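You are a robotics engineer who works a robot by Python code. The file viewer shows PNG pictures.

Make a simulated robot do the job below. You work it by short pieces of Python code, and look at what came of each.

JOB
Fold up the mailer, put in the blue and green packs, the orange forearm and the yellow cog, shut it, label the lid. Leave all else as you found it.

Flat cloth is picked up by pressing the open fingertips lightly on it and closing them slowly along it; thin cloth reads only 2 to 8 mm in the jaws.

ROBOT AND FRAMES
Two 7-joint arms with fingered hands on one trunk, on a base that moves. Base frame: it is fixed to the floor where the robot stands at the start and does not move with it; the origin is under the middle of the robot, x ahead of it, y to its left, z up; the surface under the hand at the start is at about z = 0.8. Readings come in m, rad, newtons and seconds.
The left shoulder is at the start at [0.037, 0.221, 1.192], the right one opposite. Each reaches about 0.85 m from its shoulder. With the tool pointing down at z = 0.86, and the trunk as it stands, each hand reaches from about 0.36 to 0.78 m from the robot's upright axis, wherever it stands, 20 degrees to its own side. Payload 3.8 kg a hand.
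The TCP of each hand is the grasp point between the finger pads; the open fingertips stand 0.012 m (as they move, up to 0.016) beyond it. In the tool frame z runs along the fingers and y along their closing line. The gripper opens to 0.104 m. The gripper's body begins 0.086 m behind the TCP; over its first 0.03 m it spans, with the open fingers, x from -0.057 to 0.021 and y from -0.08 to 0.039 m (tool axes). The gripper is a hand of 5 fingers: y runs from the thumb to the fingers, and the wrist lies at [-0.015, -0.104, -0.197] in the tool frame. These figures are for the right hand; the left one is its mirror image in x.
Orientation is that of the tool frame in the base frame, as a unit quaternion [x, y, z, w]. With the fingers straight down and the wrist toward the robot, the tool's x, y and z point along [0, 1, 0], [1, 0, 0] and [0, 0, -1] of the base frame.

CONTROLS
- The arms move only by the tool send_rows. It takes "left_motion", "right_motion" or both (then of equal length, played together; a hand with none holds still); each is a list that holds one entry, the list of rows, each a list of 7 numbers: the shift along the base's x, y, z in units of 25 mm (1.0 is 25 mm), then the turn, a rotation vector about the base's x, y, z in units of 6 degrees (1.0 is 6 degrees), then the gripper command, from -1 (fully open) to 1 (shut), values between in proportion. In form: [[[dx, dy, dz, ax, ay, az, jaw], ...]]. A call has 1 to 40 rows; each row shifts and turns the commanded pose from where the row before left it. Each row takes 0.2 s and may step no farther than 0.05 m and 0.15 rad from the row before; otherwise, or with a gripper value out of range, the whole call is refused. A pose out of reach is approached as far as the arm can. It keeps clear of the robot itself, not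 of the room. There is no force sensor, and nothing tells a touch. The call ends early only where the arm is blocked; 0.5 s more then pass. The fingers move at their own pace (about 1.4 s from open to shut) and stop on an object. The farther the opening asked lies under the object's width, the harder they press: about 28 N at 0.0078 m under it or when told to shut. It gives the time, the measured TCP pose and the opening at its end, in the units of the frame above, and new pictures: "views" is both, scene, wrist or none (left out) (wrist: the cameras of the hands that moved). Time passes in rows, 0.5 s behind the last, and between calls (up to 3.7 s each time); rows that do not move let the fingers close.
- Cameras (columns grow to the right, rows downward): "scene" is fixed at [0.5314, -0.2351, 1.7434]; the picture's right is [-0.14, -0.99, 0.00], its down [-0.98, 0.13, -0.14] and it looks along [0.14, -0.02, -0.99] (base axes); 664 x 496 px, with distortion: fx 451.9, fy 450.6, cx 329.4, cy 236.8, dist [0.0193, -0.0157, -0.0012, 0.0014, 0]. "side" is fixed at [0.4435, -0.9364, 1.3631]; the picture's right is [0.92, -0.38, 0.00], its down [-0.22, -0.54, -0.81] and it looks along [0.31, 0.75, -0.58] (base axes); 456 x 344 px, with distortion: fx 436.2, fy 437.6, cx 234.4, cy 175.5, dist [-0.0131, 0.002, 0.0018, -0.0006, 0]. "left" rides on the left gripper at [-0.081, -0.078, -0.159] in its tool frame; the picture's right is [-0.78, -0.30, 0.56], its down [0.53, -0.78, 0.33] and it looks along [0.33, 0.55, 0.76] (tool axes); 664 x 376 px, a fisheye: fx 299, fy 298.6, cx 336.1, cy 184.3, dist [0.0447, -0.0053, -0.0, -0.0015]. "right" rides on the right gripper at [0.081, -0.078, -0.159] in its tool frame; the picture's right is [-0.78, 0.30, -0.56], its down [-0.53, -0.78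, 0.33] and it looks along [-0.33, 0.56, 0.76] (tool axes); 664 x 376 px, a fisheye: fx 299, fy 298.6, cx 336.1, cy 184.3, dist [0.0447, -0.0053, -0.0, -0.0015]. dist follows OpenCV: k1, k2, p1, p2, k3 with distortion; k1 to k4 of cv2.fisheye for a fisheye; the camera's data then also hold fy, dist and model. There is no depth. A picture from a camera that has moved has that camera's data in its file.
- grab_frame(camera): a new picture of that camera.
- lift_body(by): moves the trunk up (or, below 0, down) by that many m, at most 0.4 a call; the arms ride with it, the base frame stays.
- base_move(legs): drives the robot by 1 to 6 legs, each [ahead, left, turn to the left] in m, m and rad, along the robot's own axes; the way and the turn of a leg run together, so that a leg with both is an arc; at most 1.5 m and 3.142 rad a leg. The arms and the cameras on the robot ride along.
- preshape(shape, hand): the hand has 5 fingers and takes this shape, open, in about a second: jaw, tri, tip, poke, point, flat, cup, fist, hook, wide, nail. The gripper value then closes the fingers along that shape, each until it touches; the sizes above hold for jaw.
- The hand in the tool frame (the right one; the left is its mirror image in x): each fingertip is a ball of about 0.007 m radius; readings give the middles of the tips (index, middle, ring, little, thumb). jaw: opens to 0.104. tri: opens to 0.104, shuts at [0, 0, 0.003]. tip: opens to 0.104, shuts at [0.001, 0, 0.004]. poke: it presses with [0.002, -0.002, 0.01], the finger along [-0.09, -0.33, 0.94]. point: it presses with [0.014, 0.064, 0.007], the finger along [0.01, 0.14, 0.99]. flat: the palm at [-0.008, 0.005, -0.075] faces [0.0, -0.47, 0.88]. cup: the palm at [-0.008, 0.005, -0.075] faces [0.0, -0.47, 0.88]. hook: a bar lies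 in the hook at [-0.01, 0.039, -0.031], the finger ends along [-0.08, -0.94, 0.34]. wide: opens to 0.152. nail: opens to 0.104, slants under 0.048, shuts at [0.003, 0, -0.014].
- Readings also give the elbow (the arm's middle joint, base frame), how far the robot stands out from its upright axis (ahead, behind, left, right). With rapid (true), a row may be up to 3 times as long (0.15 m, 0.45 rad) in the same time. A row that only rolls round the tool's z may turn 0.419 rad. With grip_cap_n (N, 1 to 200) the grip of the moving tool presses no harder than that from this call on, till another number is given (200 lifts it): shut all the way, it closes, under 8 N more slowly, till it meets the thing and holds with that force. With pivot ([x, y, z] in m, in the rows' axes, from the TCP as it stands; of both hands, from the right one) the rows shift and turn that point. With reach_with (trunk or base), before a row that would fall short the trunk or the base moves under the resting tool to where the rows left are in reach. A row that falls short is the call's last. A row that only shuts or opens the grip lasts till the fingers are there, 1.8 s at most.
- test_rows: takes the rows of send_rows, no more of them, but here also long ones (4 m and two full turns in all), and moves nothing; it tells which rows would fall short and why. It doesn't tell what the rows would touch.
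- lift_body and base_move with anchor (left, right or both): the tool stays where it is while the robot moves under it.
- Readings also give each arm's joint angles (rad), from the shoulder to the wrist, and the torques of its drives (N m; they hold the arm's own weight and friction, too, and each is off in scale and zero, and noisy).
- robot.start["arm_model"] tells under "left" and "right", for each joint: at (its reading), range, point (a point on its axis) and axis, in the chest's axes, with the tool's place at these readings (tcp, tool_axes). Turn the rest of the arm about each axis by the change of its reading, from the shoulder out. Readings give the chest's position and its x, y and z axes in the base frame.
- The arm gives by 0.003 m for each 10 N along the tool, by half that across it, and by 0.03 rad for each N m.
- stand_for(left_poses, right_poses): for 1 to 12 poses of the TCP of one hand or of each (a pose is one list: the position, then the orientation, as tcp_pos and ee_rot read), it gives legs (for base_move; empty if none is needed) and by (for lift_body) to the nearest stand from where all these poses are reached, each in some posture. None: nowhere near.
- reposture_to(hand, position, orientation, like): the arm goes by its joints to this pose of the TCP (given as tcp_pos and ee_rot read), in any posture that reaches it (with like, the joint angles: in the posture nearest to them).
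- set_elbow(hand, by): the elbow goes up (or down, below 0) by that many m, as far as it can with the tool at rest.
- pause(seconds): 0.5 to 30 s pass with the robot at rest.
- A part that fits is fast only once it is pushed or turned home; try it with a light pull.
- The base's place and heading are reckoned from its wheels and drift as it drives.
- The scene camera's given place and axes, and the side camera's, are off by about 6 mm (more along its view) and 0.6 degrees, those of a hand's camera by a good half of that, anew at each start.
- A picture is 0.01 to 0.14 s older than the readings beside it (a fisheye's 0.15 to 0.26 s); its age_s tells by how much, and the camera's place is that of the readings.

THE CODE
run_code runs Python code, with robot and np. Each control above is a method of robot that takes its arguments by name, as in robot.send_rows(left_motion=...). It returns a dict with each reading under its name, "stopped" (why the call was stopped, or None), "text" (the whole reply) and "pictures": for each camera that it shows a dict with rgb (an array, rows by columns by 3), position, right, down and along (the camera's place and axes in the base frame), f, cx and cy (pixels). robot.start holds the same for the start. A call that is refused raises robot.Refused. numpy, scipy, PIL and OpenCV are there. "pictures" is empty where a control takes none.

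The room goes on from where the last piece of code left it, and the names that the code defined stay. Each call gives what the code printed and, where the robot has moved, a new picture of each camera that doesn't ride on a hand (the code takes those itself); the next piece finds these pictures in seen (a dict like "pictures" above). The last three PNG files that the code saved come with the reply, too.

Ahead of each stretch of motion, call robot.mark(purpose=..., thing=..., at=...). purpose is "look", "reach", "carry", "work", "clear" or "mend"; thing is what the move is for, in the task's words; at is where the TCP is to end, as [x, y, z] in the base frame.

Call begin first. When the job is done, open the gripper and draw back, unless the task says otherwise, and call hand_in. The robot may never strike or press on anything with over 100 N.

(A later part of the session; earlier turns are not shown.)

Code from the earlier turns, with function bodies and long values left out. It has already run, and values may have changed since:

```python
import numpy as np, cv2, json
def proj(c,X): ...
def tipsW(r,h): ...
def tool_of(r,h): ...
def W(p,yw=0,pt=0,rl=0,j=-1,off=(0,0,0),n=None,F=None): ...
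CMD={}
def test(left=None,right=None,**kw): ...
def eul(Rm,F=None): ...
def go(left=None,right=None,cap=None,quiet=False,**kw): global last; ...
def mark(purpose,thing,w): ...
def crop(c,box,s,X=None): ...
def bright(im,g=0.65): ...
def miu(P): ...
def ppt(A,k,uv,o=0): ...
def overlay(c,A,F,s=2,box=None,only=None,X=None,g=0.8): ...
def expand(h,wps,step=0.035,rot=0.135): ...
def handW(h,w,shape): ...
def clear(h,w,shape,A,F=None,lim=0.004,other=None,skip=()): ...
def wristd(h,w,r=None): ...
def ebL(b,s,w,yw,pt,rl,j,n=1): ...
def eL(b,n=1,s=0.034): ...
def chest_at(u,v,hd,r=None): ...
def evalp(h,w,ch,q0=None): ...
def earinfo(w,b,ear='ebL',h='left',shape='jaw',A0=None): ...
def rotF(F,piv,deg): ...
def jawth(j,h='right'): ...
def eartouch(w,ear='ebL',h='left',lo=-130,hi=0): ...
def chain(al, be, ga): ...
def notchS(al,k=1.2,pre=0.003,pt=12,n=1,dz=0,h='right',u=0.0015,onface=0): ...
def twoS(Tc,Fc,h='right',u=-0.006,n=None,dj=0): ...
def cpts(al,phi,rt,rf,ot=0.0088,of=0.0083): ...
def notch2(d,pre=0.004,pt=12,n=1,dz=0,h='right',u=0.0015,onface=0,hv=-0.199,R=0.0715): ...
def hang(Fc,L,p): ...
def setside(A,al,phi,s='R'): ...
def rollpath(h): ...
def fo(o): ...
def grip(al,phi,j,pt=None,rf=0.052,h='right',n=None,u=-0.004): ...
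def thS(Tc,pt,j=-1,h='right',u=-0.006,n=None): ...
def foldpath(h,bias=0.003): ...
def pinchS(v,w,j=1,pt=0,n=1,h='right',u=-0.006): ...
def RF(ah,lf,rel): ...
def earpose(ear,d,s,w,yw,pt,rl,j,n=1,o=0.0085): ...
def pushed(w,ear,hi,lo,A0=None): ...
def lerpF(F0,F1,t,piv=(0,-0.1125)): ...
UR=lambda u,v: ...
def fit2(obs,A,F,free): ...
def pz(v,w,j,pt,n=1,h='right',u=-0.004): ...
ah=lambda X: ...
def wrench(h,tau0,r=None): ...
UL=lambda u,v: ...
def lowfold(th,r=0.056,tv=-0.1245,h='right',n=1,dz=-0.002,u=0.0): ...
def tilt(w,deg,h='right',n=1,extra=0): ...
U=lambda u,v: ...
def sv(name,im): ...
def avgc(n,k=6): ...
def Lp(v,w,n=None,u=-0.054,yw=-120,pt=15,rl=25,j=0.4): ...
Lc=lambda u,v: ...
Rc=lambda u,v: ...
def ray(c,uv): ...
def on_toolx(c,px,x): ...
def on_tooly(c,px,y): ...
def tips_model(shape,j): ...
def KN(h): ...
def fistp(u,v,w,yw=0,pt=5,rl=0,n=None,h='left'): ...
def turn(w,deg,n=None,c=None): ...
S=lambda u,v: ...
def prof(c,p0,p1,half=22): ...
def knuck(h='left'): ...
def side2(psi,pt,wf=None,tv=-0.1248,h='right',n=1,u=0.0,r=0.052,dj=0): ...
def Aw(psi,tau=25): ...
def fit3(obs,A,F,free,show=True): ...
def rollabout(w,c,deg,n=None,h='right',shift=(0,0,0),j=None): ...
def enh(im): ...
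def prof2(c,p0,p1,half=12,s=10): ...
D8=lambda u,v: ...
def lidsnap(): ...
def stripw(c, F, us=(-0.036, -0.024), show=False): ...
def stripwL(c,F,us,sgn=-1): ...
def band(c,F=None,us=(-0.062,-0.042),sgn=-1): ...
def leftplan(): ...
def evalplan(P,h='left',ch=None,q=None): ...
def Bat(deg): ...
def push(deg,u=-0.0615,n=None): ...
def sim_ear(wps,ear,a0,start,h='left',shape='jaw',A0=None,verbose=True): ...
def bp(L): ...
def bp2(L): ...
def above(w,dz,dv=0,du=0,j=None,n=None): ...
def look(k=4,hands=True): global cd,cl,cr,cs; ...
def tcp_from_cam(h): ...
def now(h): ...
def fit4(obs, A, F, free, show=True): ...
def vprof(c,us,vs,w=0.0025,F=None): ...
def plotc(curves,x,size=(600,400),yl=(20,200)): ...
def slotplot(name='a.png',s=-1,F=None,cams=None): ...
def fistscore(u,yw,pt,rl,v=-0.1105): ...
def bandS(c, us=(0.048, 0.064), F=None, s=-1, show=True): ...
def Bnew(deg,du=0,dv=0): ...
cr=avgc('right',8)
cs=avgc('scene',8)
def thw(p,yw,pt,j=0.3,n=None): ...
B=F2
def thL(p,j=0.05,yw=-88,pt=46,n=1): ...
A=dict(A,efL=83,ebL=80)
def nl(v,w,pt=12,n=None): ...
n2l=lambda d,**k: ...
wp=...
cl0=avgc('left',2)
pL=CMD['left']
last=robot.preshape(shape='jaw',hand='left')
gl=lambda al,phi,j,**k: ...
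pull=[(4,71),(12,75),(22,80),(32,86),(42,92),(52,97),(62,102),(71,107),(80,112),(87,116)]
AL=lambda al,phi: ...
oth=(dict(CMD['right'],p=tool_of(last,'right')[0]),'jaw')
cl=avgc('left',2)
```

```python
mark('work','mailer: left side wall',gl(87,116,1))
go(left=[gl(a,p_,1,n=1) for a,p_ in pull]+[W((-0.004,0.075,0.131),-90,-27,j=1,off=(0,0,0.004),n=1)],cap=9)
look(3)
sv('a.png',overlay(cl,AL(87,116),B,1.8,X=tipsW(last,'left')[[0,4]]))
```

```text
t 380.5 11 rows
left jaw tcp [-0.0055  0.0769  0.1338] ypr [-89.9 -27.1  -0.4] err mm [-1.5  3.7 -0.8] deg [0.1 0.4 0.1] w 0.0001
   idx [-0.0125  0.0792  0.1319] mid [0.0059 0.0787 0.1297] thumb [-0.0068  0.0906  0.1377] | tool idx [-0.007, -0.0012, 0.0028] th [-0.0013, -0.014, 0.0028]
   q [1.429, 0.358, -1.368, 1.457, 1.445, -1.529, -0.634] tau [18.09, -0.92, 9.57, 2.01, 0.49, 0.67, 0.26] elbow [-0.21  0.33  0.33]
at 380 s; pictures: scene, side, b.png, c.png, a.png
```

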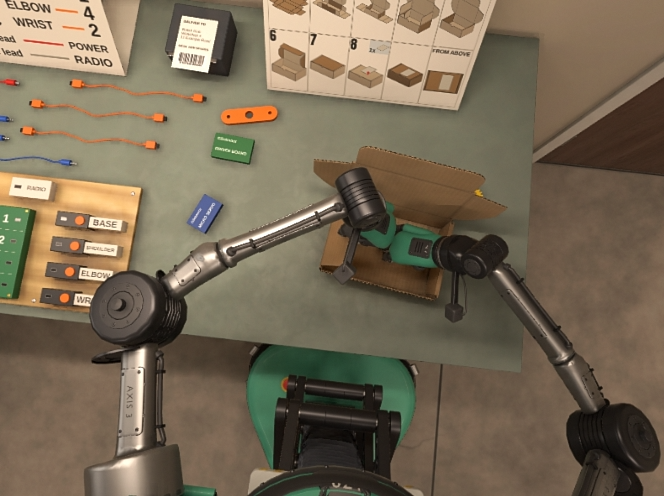

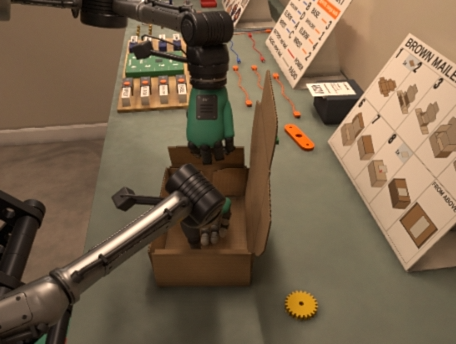

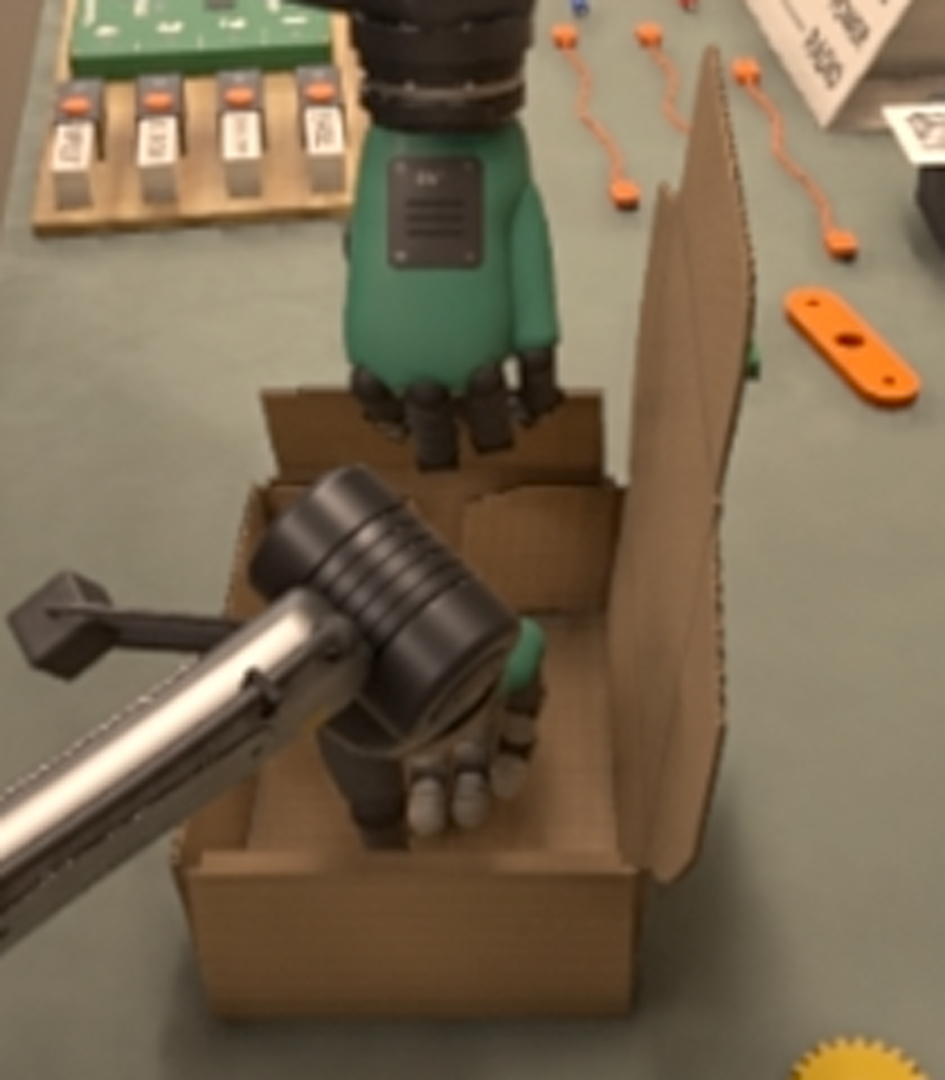

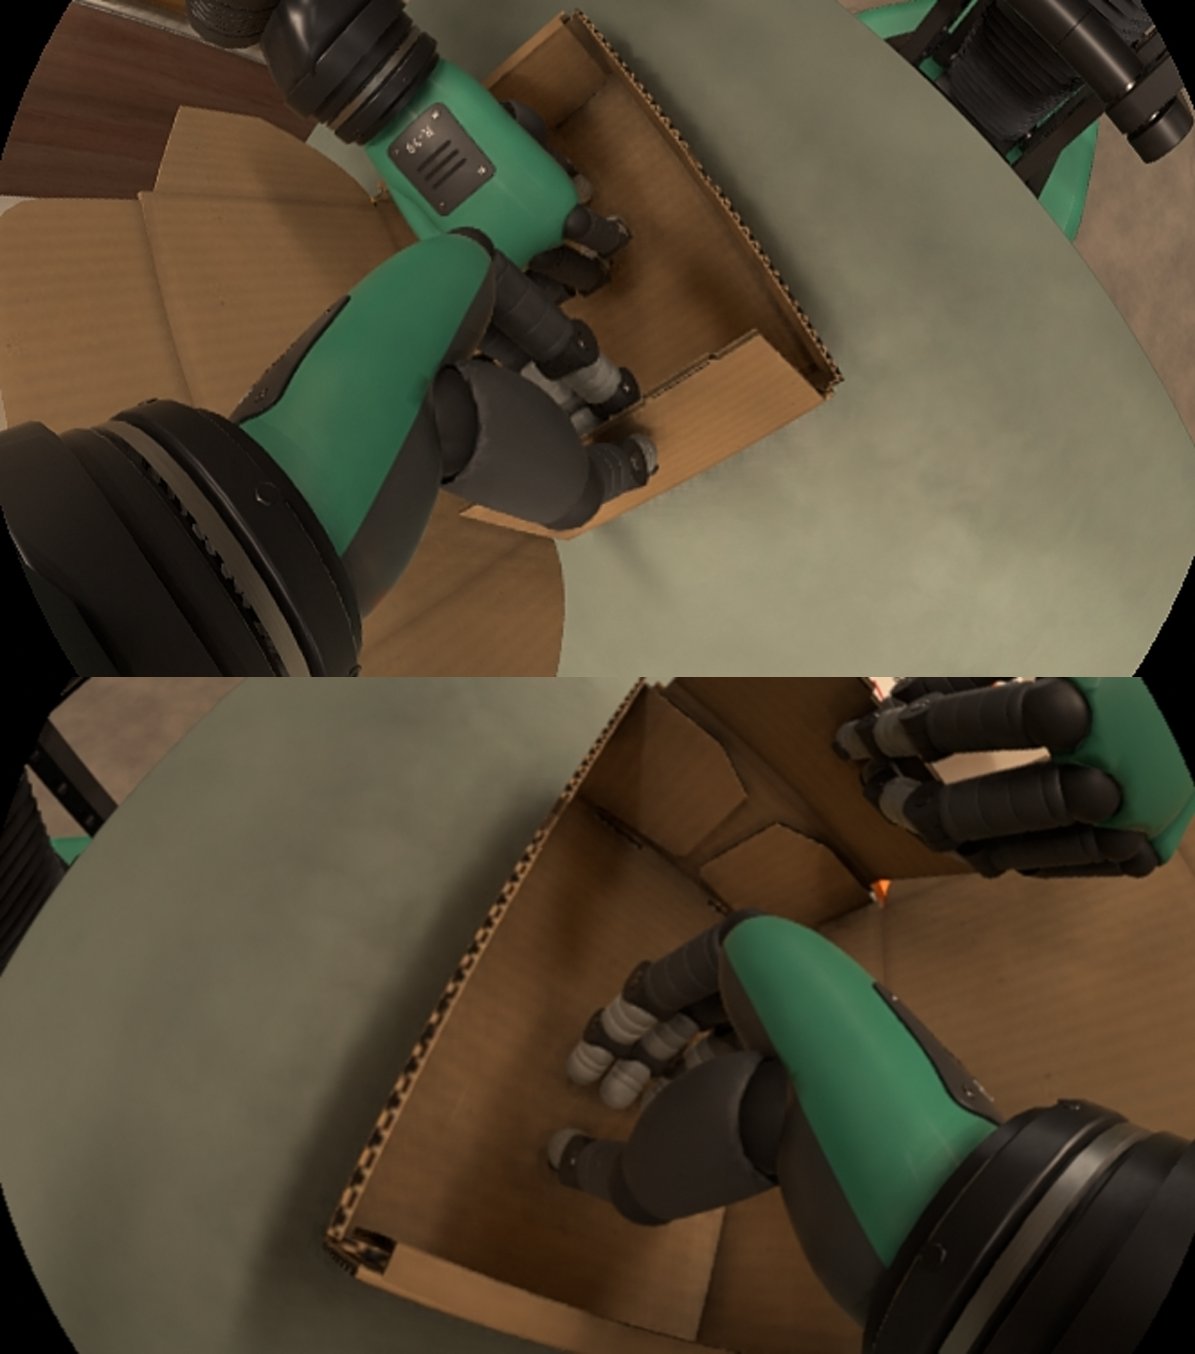

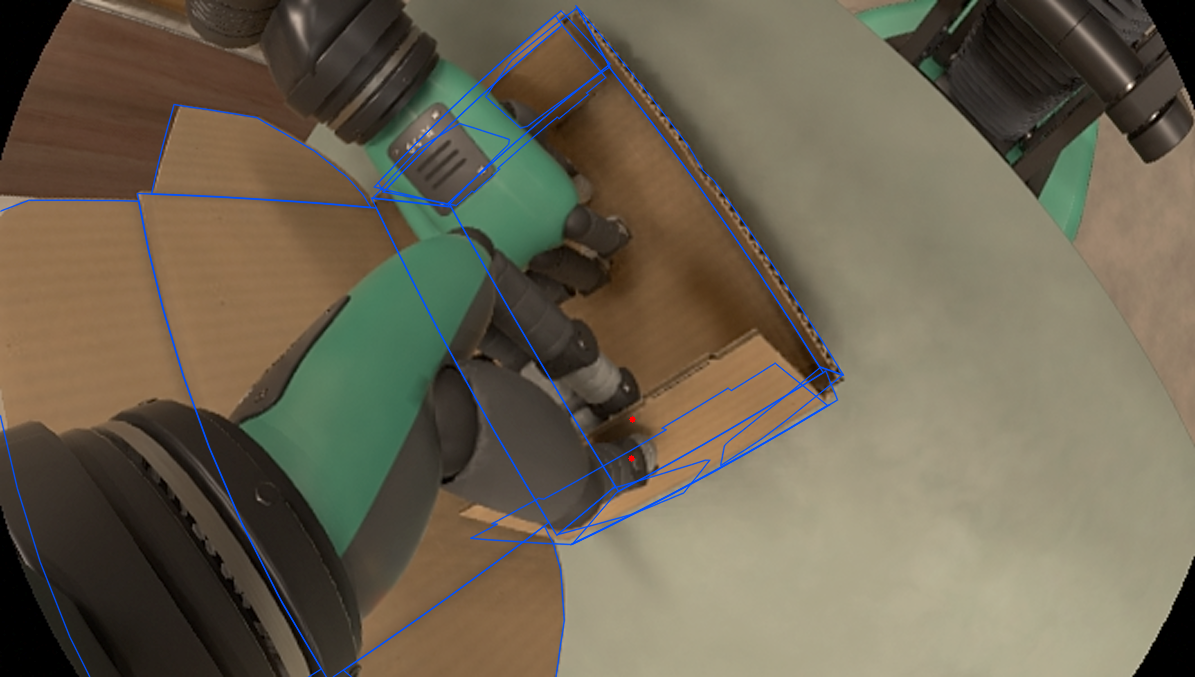

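```python
tl=lambda Tc,pt,j=-1,n=None: thS(Tc,pt,j,h='left',n=n,u=-0.004)
swing=[tl((-0.112,0.139),-20,0.3,n=1),tl((-0.157,0.127),-6,-0.3,n=2),tl((-0.192,0.09),12,-0.9,n=3),tl((-0.200,0.055),32,-1,n=3),tl((-0.184,0.030),50,-1,n=3)]
raise_=[(al,tl(cpts(al,al+65,rt,0.05)[0],pt,-1,n=1)) for al,rt,pt in [(42,.014,53),(54,.015,54),(66,.016,55),(76,.017,56),(84,.018,57)]]
t90=np.array([-0.1240,0.058])
closeL=[tl(t90,58,-1,n=1),tl(t90,58,-0.55,n=2),tl(t90,55,-0.08,n=3),tl(t90,53,-0.08,n=1)]
for i,s in enumerate(expand('left',swing)): print(i,clear('left',s,'jaw',AL(42,107),other=oth,lim=0.004))
for al,w_ in raise_:
    nm,X,r=handW('left',w_,'jaw'); k=np.argmin(np.where(X[:,1]>-0.06,X[:,2]-r,9))
    print(al,clear('left',w_,'jaw',AL(al,al+65),other=oth,lim=0.01),nm[k],X[k].round(3),round(X[k,2]-r[k]-0.799,3),'ymax',(X[:,1]+r).max().round(3))
for s in closeL: print(clear('left',s,'jaw',AL(90,155),other=oth,lim=0.01))
test(swing+[w for _,w in raise_]+closeL);
```

```text
0 []
1 []
2 ['iL:thT -6']
3 ['iL:thT 2']
4 []
5 []
6 []
7 []
8 []
9 []
10 []
11 ['iL:idxP 1']
42 ['oL:thT -3', 'sL:thT -3', 'iL:thP -1'] wrist [ 0.765 -0.037  0.919] 0.075 ymax 0.008
54 ['oL:thT -1', 'sL:thT -0', 'iL:thP 5'] wrist [ 0.762 -0.043  0.925] 0.081 ymax 0.002
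66 ['oL:thT -0', 'sL:thT 4', 'iL:thT 9'] wrist [ 0.759 -0.052  0.928] 0.084 ymax -0.007
76 ['oL:thT -0', 'sL:thT 6'] wrist [ 0.756 -0.059  0.929] 0.085 ymax -0.014
84 ['efL:thT 4', 'ebL:thT 7', 'oL:thT 0', 'sL:thT 8'] cam [ 0.648 -0.06   0.927] 0.101 ymax -0.02
['efL:thT -1', 'ebL:thT 5', 'oL:thT -1', 'sL:thT 8']
['efL:thT -1', 'ebL:thT 5', 'oL:thT -1', 'sL:thT 10']
['efL:thT -1', 'ebL:thT 5', 'oL:thT -1', 'sL:thT 10', 'iL:midT 9']
['efL:thT -1', 'ebL:thT 5', 'oL:thT -1', 'sL:thT 10', 'iL:midT 7']
24 rows: every row is in reach
left fingertips at the last pose, as now bent (base frame): [[0.649, -0.26, 0.886], [0.666, -0.268, 0.886], [0.682, -0.272, 0.888], [0.7, -0.269, 0.897], [0.658, -0.255, 0.876]]
at 380 s; pictures: scene, side
```

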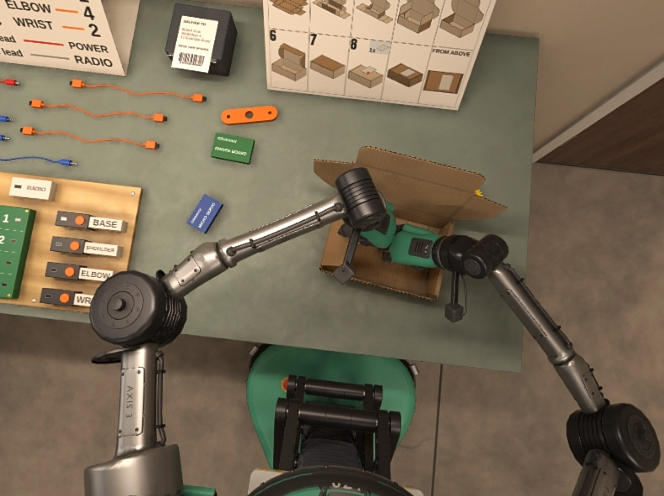

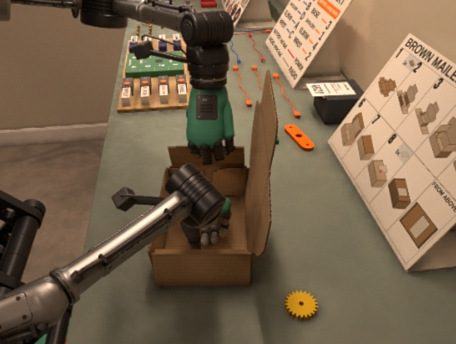

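```python
mark('work','mailer: left side wall',closeL[0])
go(left=swing+[w for _,w in raise_]+[tl((-0.1240,0.058),58,-0.8,n=1),tl((-0.1235,0.058),58,-0.5,n=1)],cap=9)
look(3)
sv('a.png',overlay(cl,AL(89,152),B,1.8,X=tipsW(last,'left')[[0,4]]))
```

```text
t 384.8 19 rows
left jaw tcp [-0.0051  0.103   0.1014] ypr [-90.2  57.9   0.1] err mm [-1.1  1.7  2.3] deg [ 0.1 -0.1 -0.2] w 0.0972
   idx [-0.0108  0.0722  0.138 ] mid [0.0053 0.0691 0.148 ] thumb [-0.0057  0.1244  0.0579] | tool idx [-0.0055, 0.0474, 0.0067] th [-0.0008, -0.0482, 0.005]
   q [0.763, 0.497, -0.775, 1.042, 2.484, -1.426, -1.778] tau [13.68, 3.16, 4.06, 3.95, 0.87, -0.28, 0.12] elbow [-0.31  0.36  0.2 ]
at 386 s; pictures: scene, side, b.png, c.png, a.png
```

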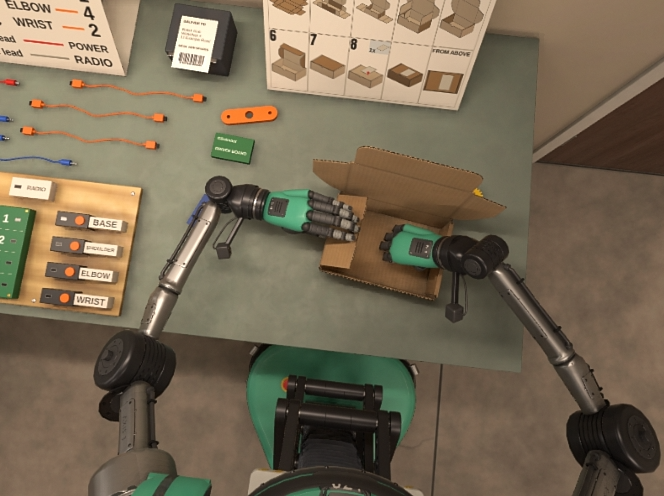

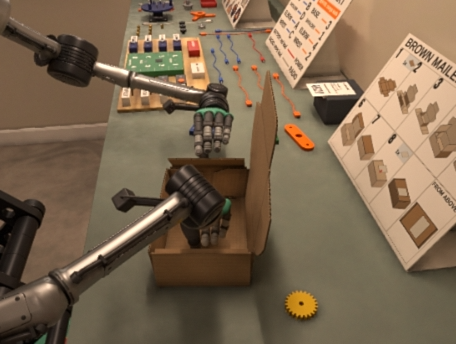

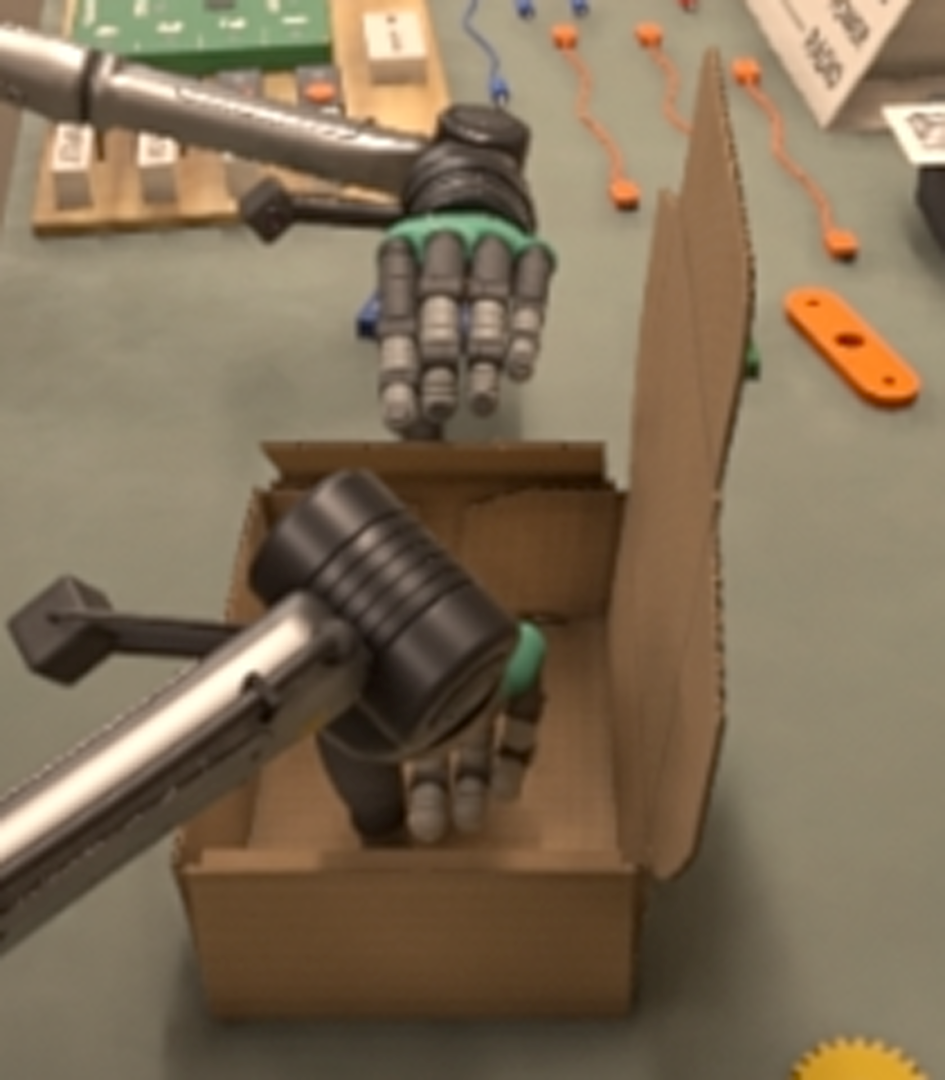

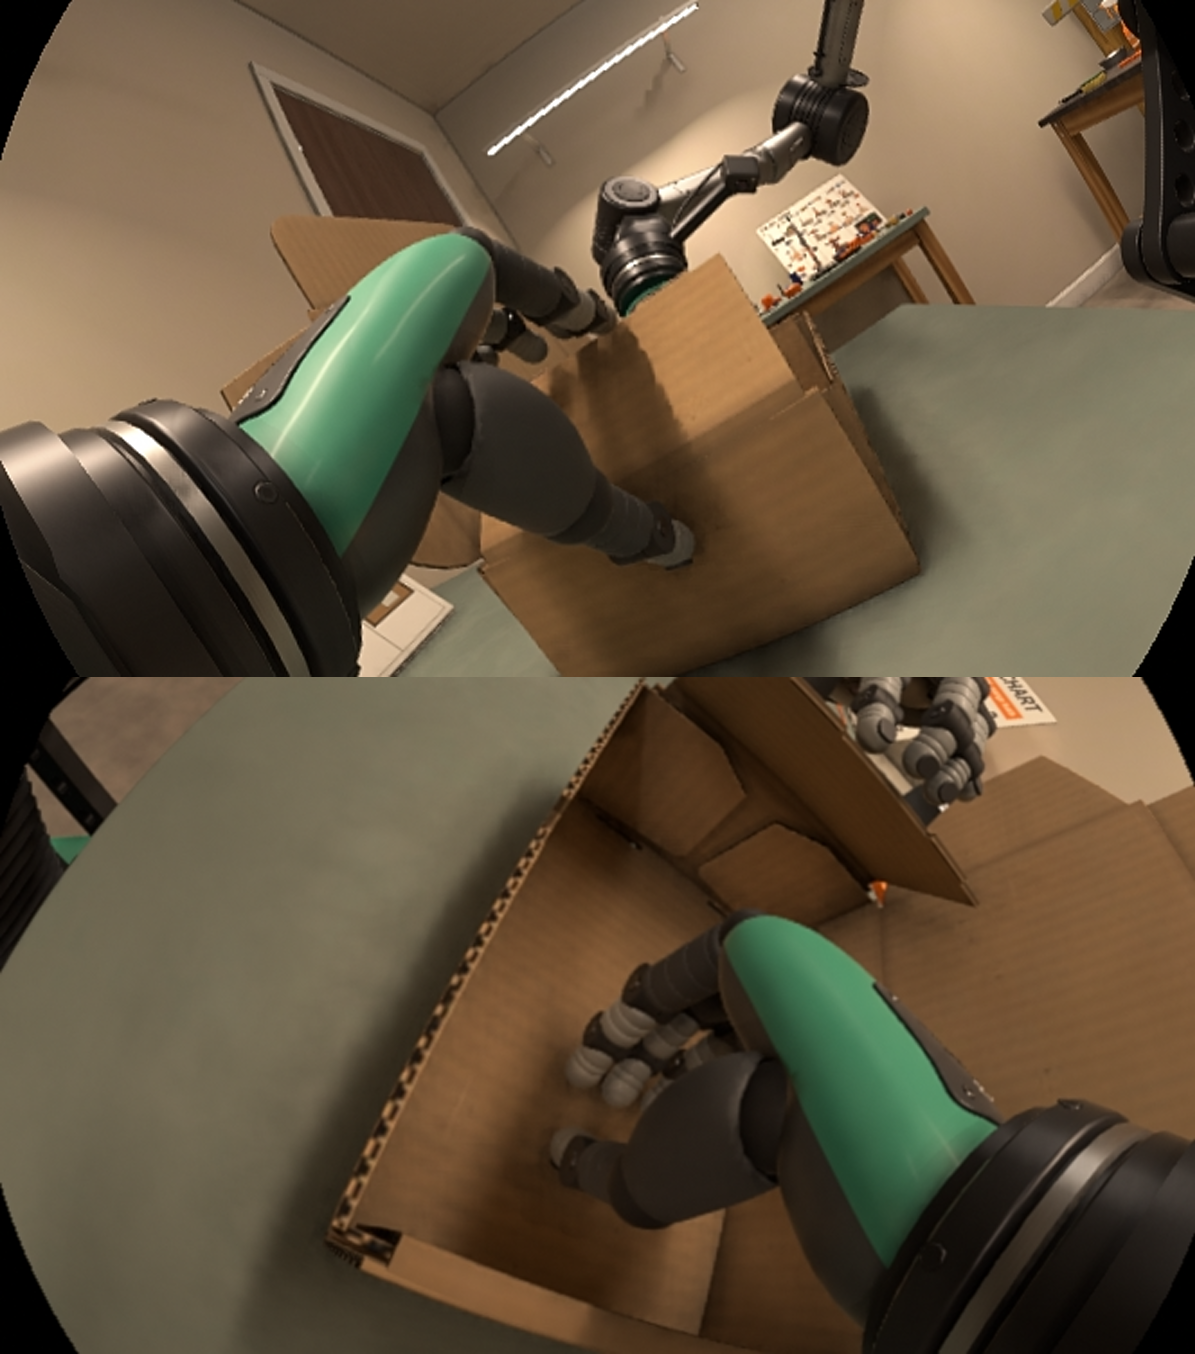

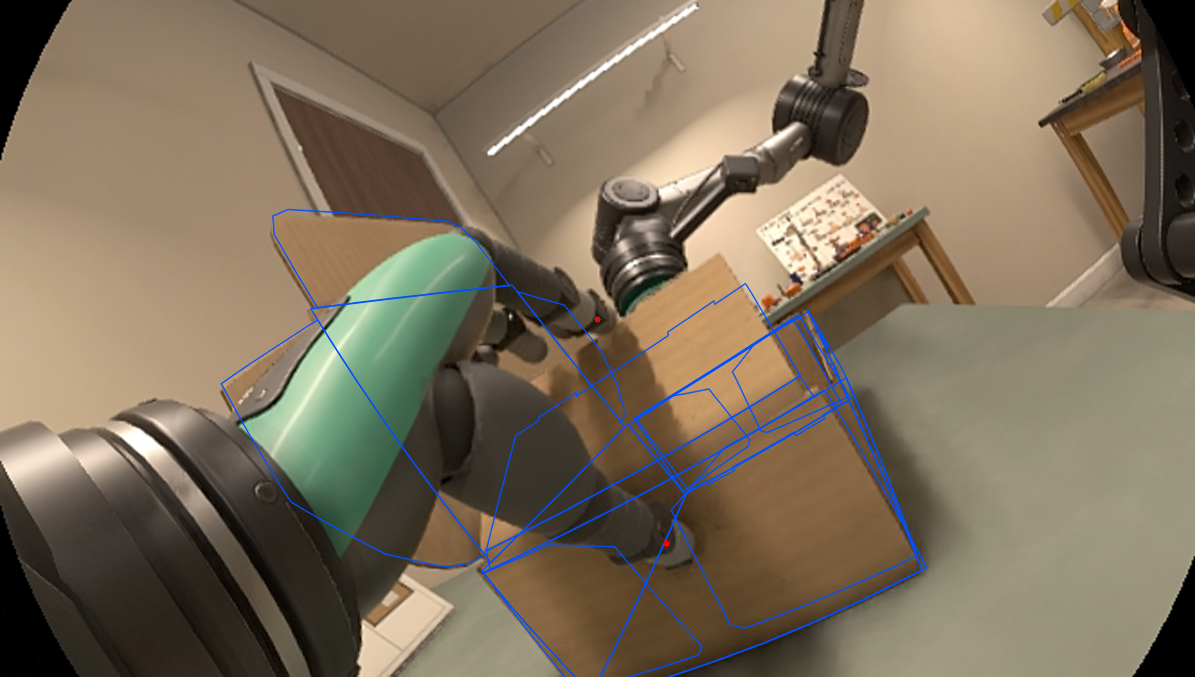

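```python
CMD['left']['p']=CMD['left']['p']+B.R@np.array([-0.001,0.0012,0.0015])
def foldhigh(h,bias=0.002):
    out=[]
    for phi,rt,rf in [(152,.018,.046),(161,.018,.046),(171,.018,.045),(181,.018,.044),(191,.018,.042),(201,.018,.040),(210,.019,.038),(219,.019,.036),(227,.020,.034),(235,.020,.032),(243,.021,.030),(250,.021,.028),(257,.021,.026),(263,.021,.025),(270,.021,.024)]:
        Tc,Fc=cpts(90,phi,rt,rf); k=min(1,(270-phi)/40); Tc=Tc+[bias*k,0]
        out.append((phi,twoS(Tc,Fc,h,u=-0.004,n=1)))
    js=[w['j'] for _,w in out]
    for i,(_,w) in enumerate(out): w['j']=js[i]+0.6*(js[min(i+1,len(js)-1)]-js[i])
    return out
fh=foldhigh('left')
for phi,w in fh: print(phi,B.b(w['p']).round(4),eul(w['R']),round(w['j'],2),clear('left',w,'jaw',AL(90,phi),other=oth,lim=0.002))
pre_=[tl((-0.1235,0.058),56,-0.3,n=1),tl((-0.1235,0.058),53,-0.08,n=1),tl((-0.1235,0.058),52,-0.08,n=1)]
test(pre_+[w for _,w in fh]);
```

```text
152 [-0.004   0.1025  0.0873] [-90.   48.5   0. ] -0.09 ['efL:thT -1', 'oL:thT -1', 'iL:midT -0']
161 [-0.004   0.0999  0.0844] [-90.   42.2   0. ] -0.05 ['efL:thT -1', 'oL:thT -2', 'iL:midT -0']
171 [-0.004   0.0981  0.0807] [-90.   35.5   0. ] 0.01 ['efL:thT -1', 'oL:thT -2', 'iL:midT -0']
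181 [-0.004   0.0969  0.0768] [-90.   28.8   0. ] 0.09 ['efL:thT -1', 'oL:thT -3', 'iL:midT -1']
191 [-0.004   0.0969  0.0731] [-90.   22.6   0. ] 0.17 ['efL:thT -1', 'oL:thT -3', 'iL:midT -1']
201 [-0.004   0.0976  0.0696] [-90.   16.5  -0. ] 0.25 ['efL:thT -1', 'oL:thT -3', 'iL:midT -1']
210 [-0.004   0.0988  0.0663] [-90.   12.4   0. ] 0.33 ['efL:thT -2', 'oL:thT -3', 'iL:midT -1']
219 [-0.004   0.1002  0.0638] [-90.    7.5   0. ] 0.41 ['efL:thT -2', 'oL:thT -3', 'iL:midT -1']
227 [-0.004   0.1019  0.0616] [-90.    4.9   0. ] 0.49 ['efL:thT -2', 'oL:thT -3', 'iL:midT -1']
235 [-0.004   0.1037  0.0602] [-90.    1.4   0. ] 0.56 ['efL:thT -2', 'oL:thT -3', 'iL:midT -1']
243 [-0.004   0.1058  0.0587] [-90.   -0.1   0. ] 0.62 ['efL:thT -2', 'oL:thT -2', 'iL:midT -1']
250 [-0.004   0.1076  0.0582] [-90.   -1.9   0. ] 0.68 ['efL:thT -1', 'oL:thT -2', 'iL:idxT -1']
257 [-0.004   0.1094  0.058 ] [-90.  -3.   0.] 0.73 ['efL:thT -1', 'oL:thT -1', 'iL:idxT -1']
263 [-0.004   0.1108  0.0576] [-90.   -4.8   0. ] 0.78 ['efL:thT -1', 'oL:thT -1', 'iL:idxT -1']
270 [-0.004   0.1123  0.0572] [-90.   -6.8   0. ] 0.8 ['efL:thT -1', 'oL:thT -0', 'iL:idxT -0']
18 rows: every row is in reach
left fingertips at the last pose, as now bent (base frame): [[0.636, -0.296, 0.844], [0.649, -0.311, 0.845], [0.665, -0.313, 0.848], [0.679, -0.32, 0.865], [0.678, -0.211, 0.856]]
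at 388 s; pictures: scene, side
```

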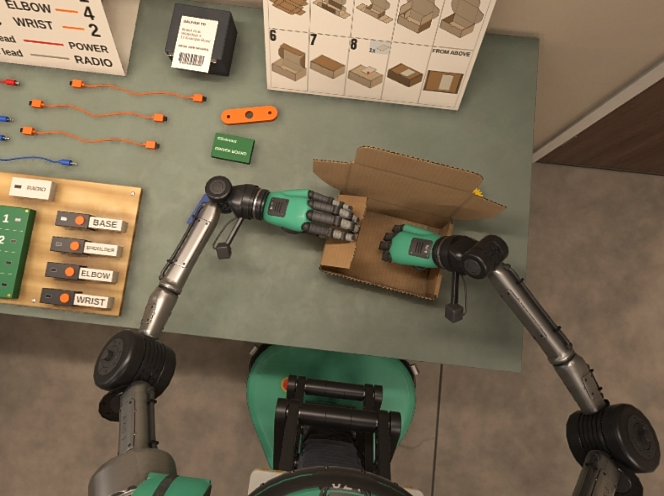

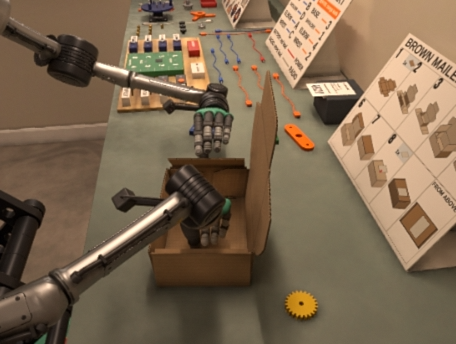

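```python
ws=pre_+[w for _,w in fh[1:]]
ws[-1]=pz(-0.1123,0.0575,0.80,-4,h='left'); ws[-2]=pz(-0.1108,0.0578,0.78,-3.5,h='left')
mark('work','mailer: fold the left inner wall down against the ears',ws[-1])
go(left=ws,cap=12)
look(6)
c0=proj(cr,B.w(np.array([[0,0.108,0.03]])))[0].astype(int)
sv('b.png',bright(crop(cr,(c0[0]-100,max(0,c0[1]-75),c0[0]+100,max(0,c0[1]-75)+150),6),0.6))
```

```text
t 392.4 18 rows
left jaw tcp [-0.005   0.1078  0.0638] ypr [-90.4  -3.4  -0.1] err mm [-1.  -4.2  2.3] deg [-0.6  0.1 -0.4] w 0.0537
   idx [-0.0107  0.0707  0.0582] mid [0.006  0.0673 0.0581] thumb [-0.0061  0.1347  0.0625] | tool idx [-0.0054, 0.0374, 0.0034] th [-0.0013, -0.0268, 0.0029]
   q [1.19, 0.607, -1.278, 1.473, 1.674, -1.194, -0.998] tau [14.86, 5.3, 5.61, -1.04, -0.97, -0.7, 0.06] elbow [-0.26  0.39  0.28]
at 395 s; pictures: scene, side, a.png, c.png, b.png
```

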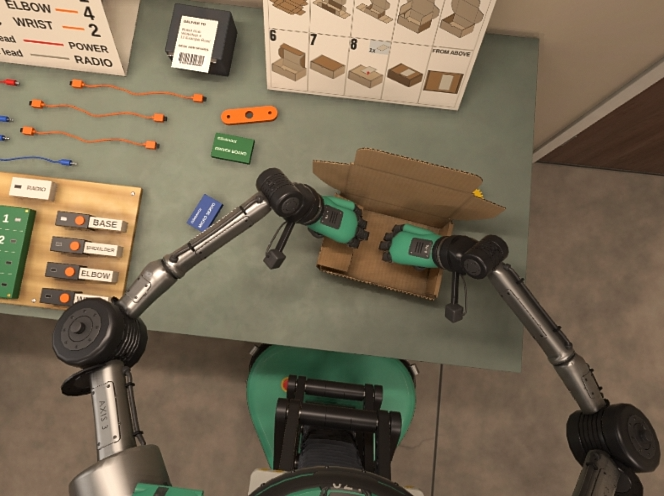

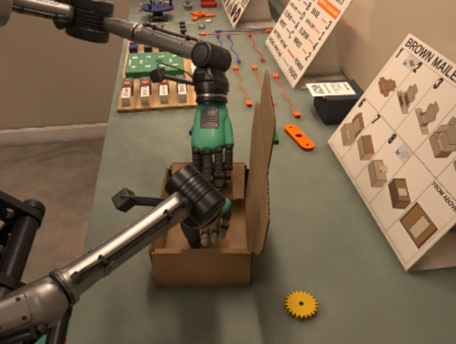

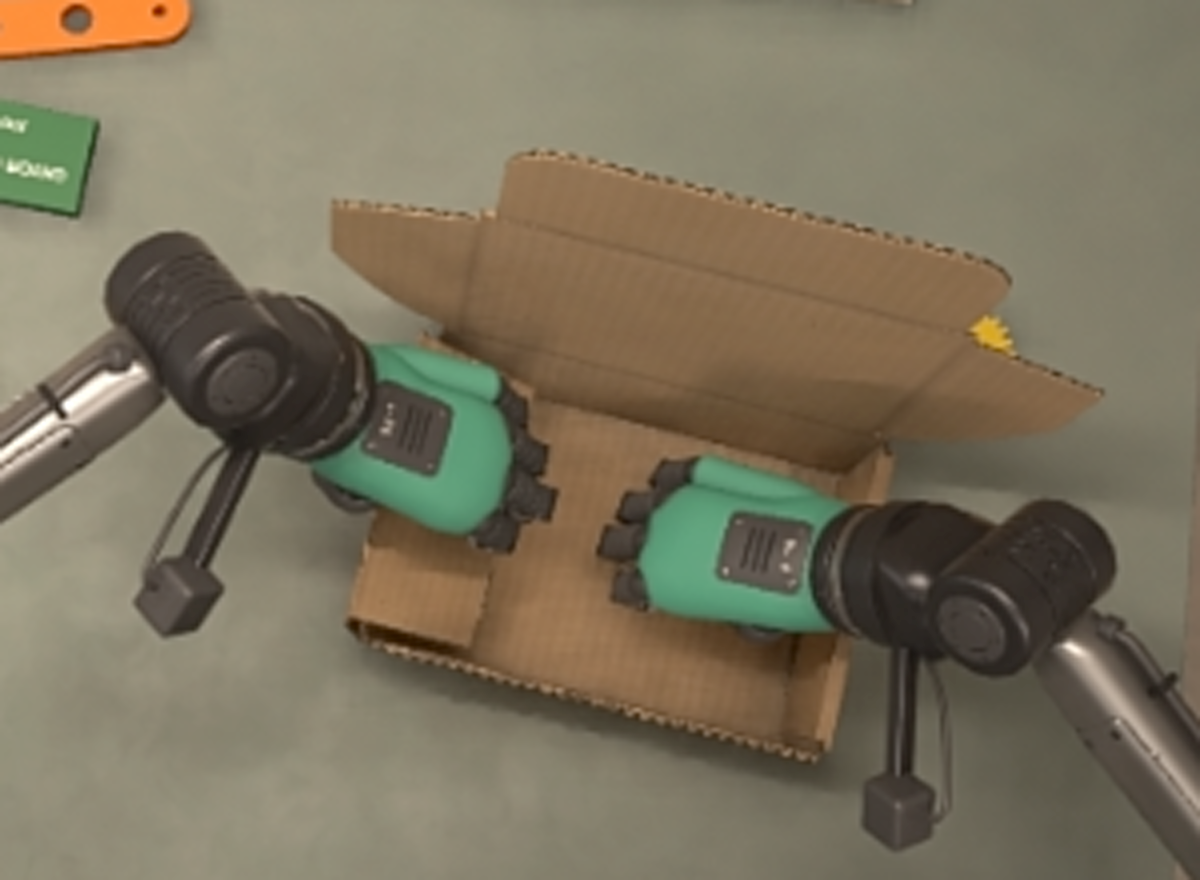

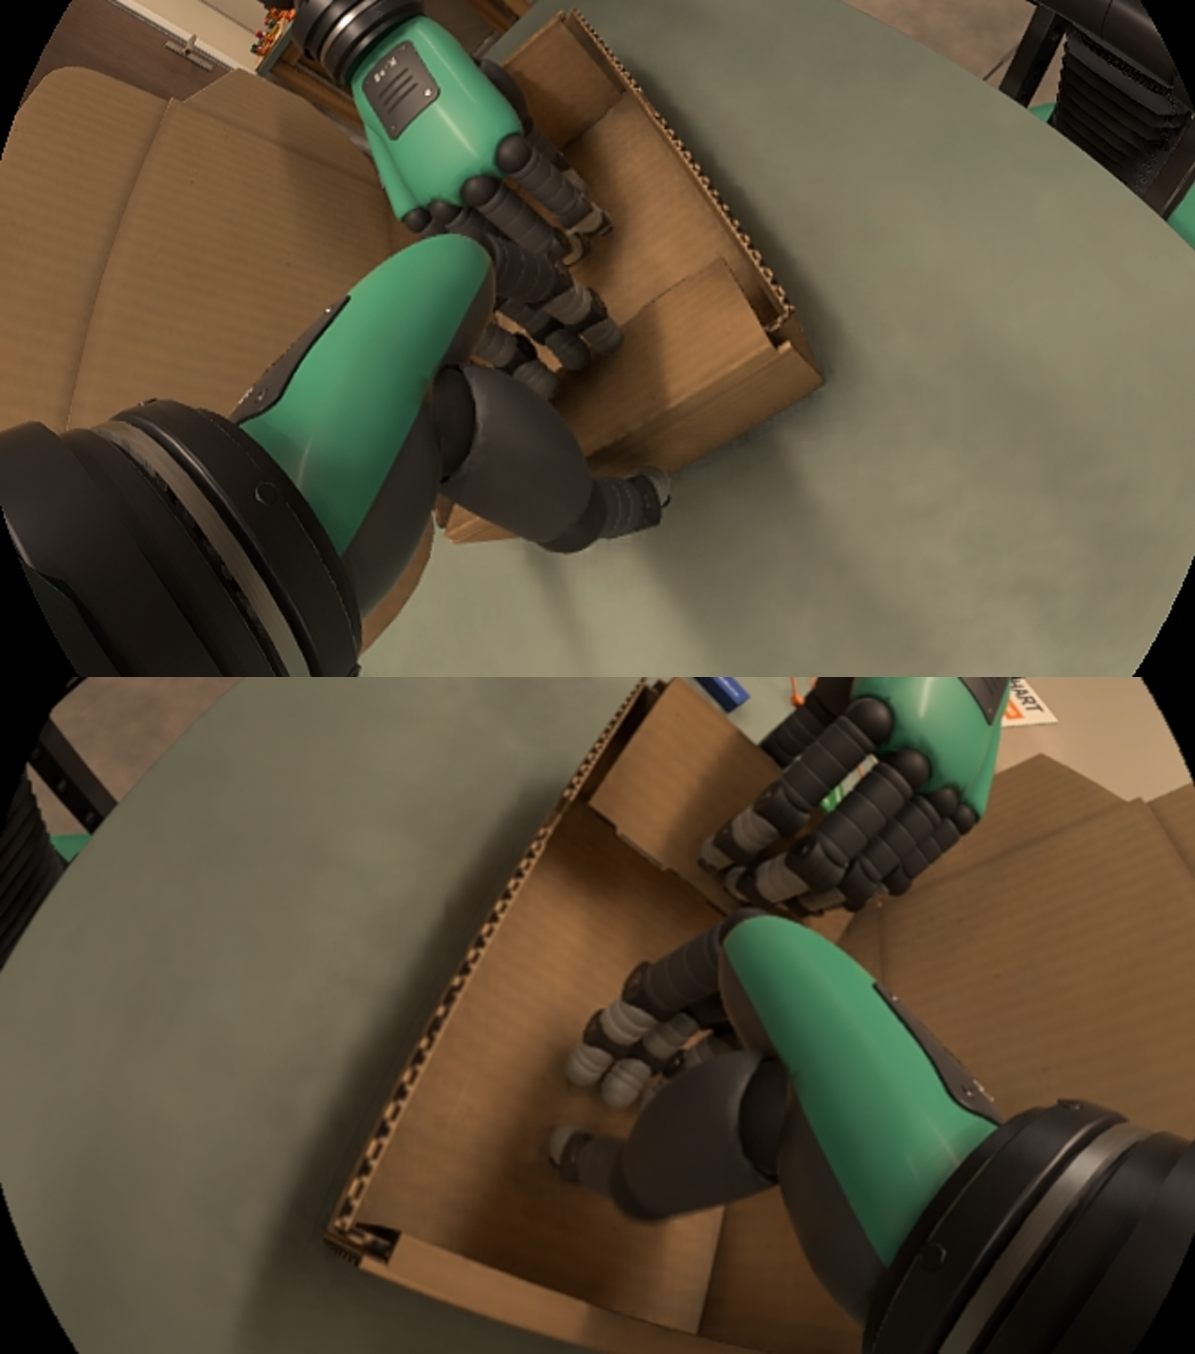

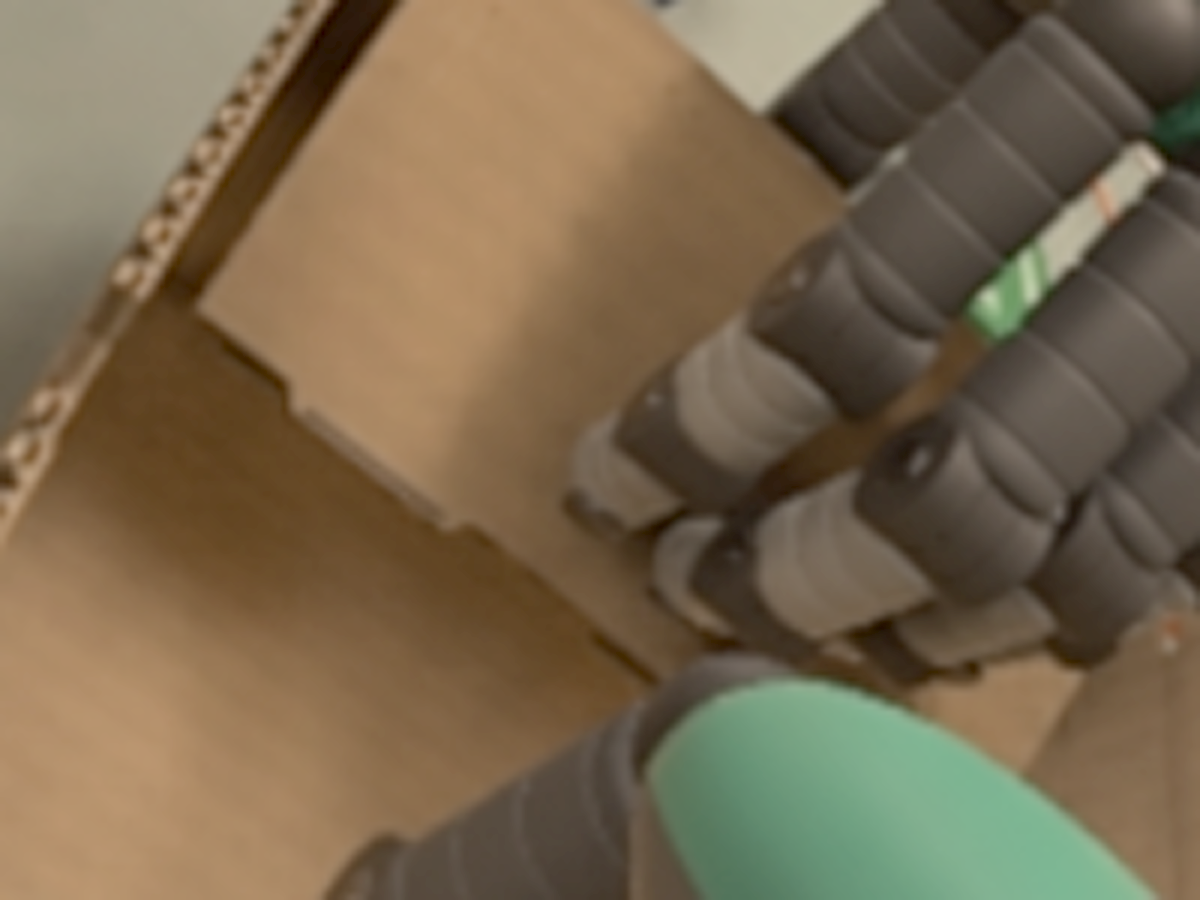

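```python
obs=[(cs,'oL',(-0.0755,0.191),S(347,625)),(cs,'iL',(-0.068,0.2705),S(470,648)),(cs,'oL',(0.0755,0.191),S(424,333)),(cs,'front',(-0.149,0.1125),S(361,645)),(cs,'front',(-0.149,-0.1125),S(816,759)),(cs,'dL',(0.2645,0.17),S(331,203)),(cs,'dR',(0.2645,-0.17),S(1105,392)),
(cl,'oL',(-0.0755,0.191),Lc(789,342)),(cl,'oL',(-0.0755,0.1165),Lc(824,380)),(cl,'iL',(-0.068,0.2705),Lc(723,257)),(cl,'iL',(-0.071,0.199),Lc(768,337)),(cr,'iL',(-0.068,0.2705),Rc(590,803))]
A2,F2=fit3(obs,AL(85,225),B,['front','back','oL','sL','iL']); print(B.b(np.r_[F2.cen,0.799]))
print([ppt(A2,k,p).round(4) for k,p in (('oL',(0,0.191)),('sL',(0,0.199)),('iL',(0,0.2705)),('efL',(-0.1435,0.157)),('ebL',(0.1435,0.157)))])
sv('a.png',bright(crop(cl,(380,130,480,230),10),0.7)); sv('b.png',bright(crop(cs,(305,180,385,285),10),0.7)); sv('c.png',overlay(cl,A2,F2,1.8))
```

```text
cen [ 0.6231 -0.3605] yaw -21.88 {'front': 82.8, 'back': 84.6, 'oL': 86.0, 'sL': 23.7, 'iL': 107.0} res [ 0.2 -0.1 -0.2 -0.7 -0.  -1.   0.3 -0.1  1.   0.4 -0.3 -0.1 -0.1 -0.   0.4  0.2  0.9 -0.2 -0.8  0.6 -1.3 -0.3 -0.9 -1.7]
[0.0009 0.0004 0.    ]
[array([0.    , 0.1217, 0.0755]), array([0.    , 0.119 , 0.0831]), array([0.    , 0.0617, 0.0404]), array([-0.0387,  0.1179,  0.076 ]), array([0.0366, 0.1202, 0.0748])]
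at 395 s; pictures: a.png, b.png, c.png
```

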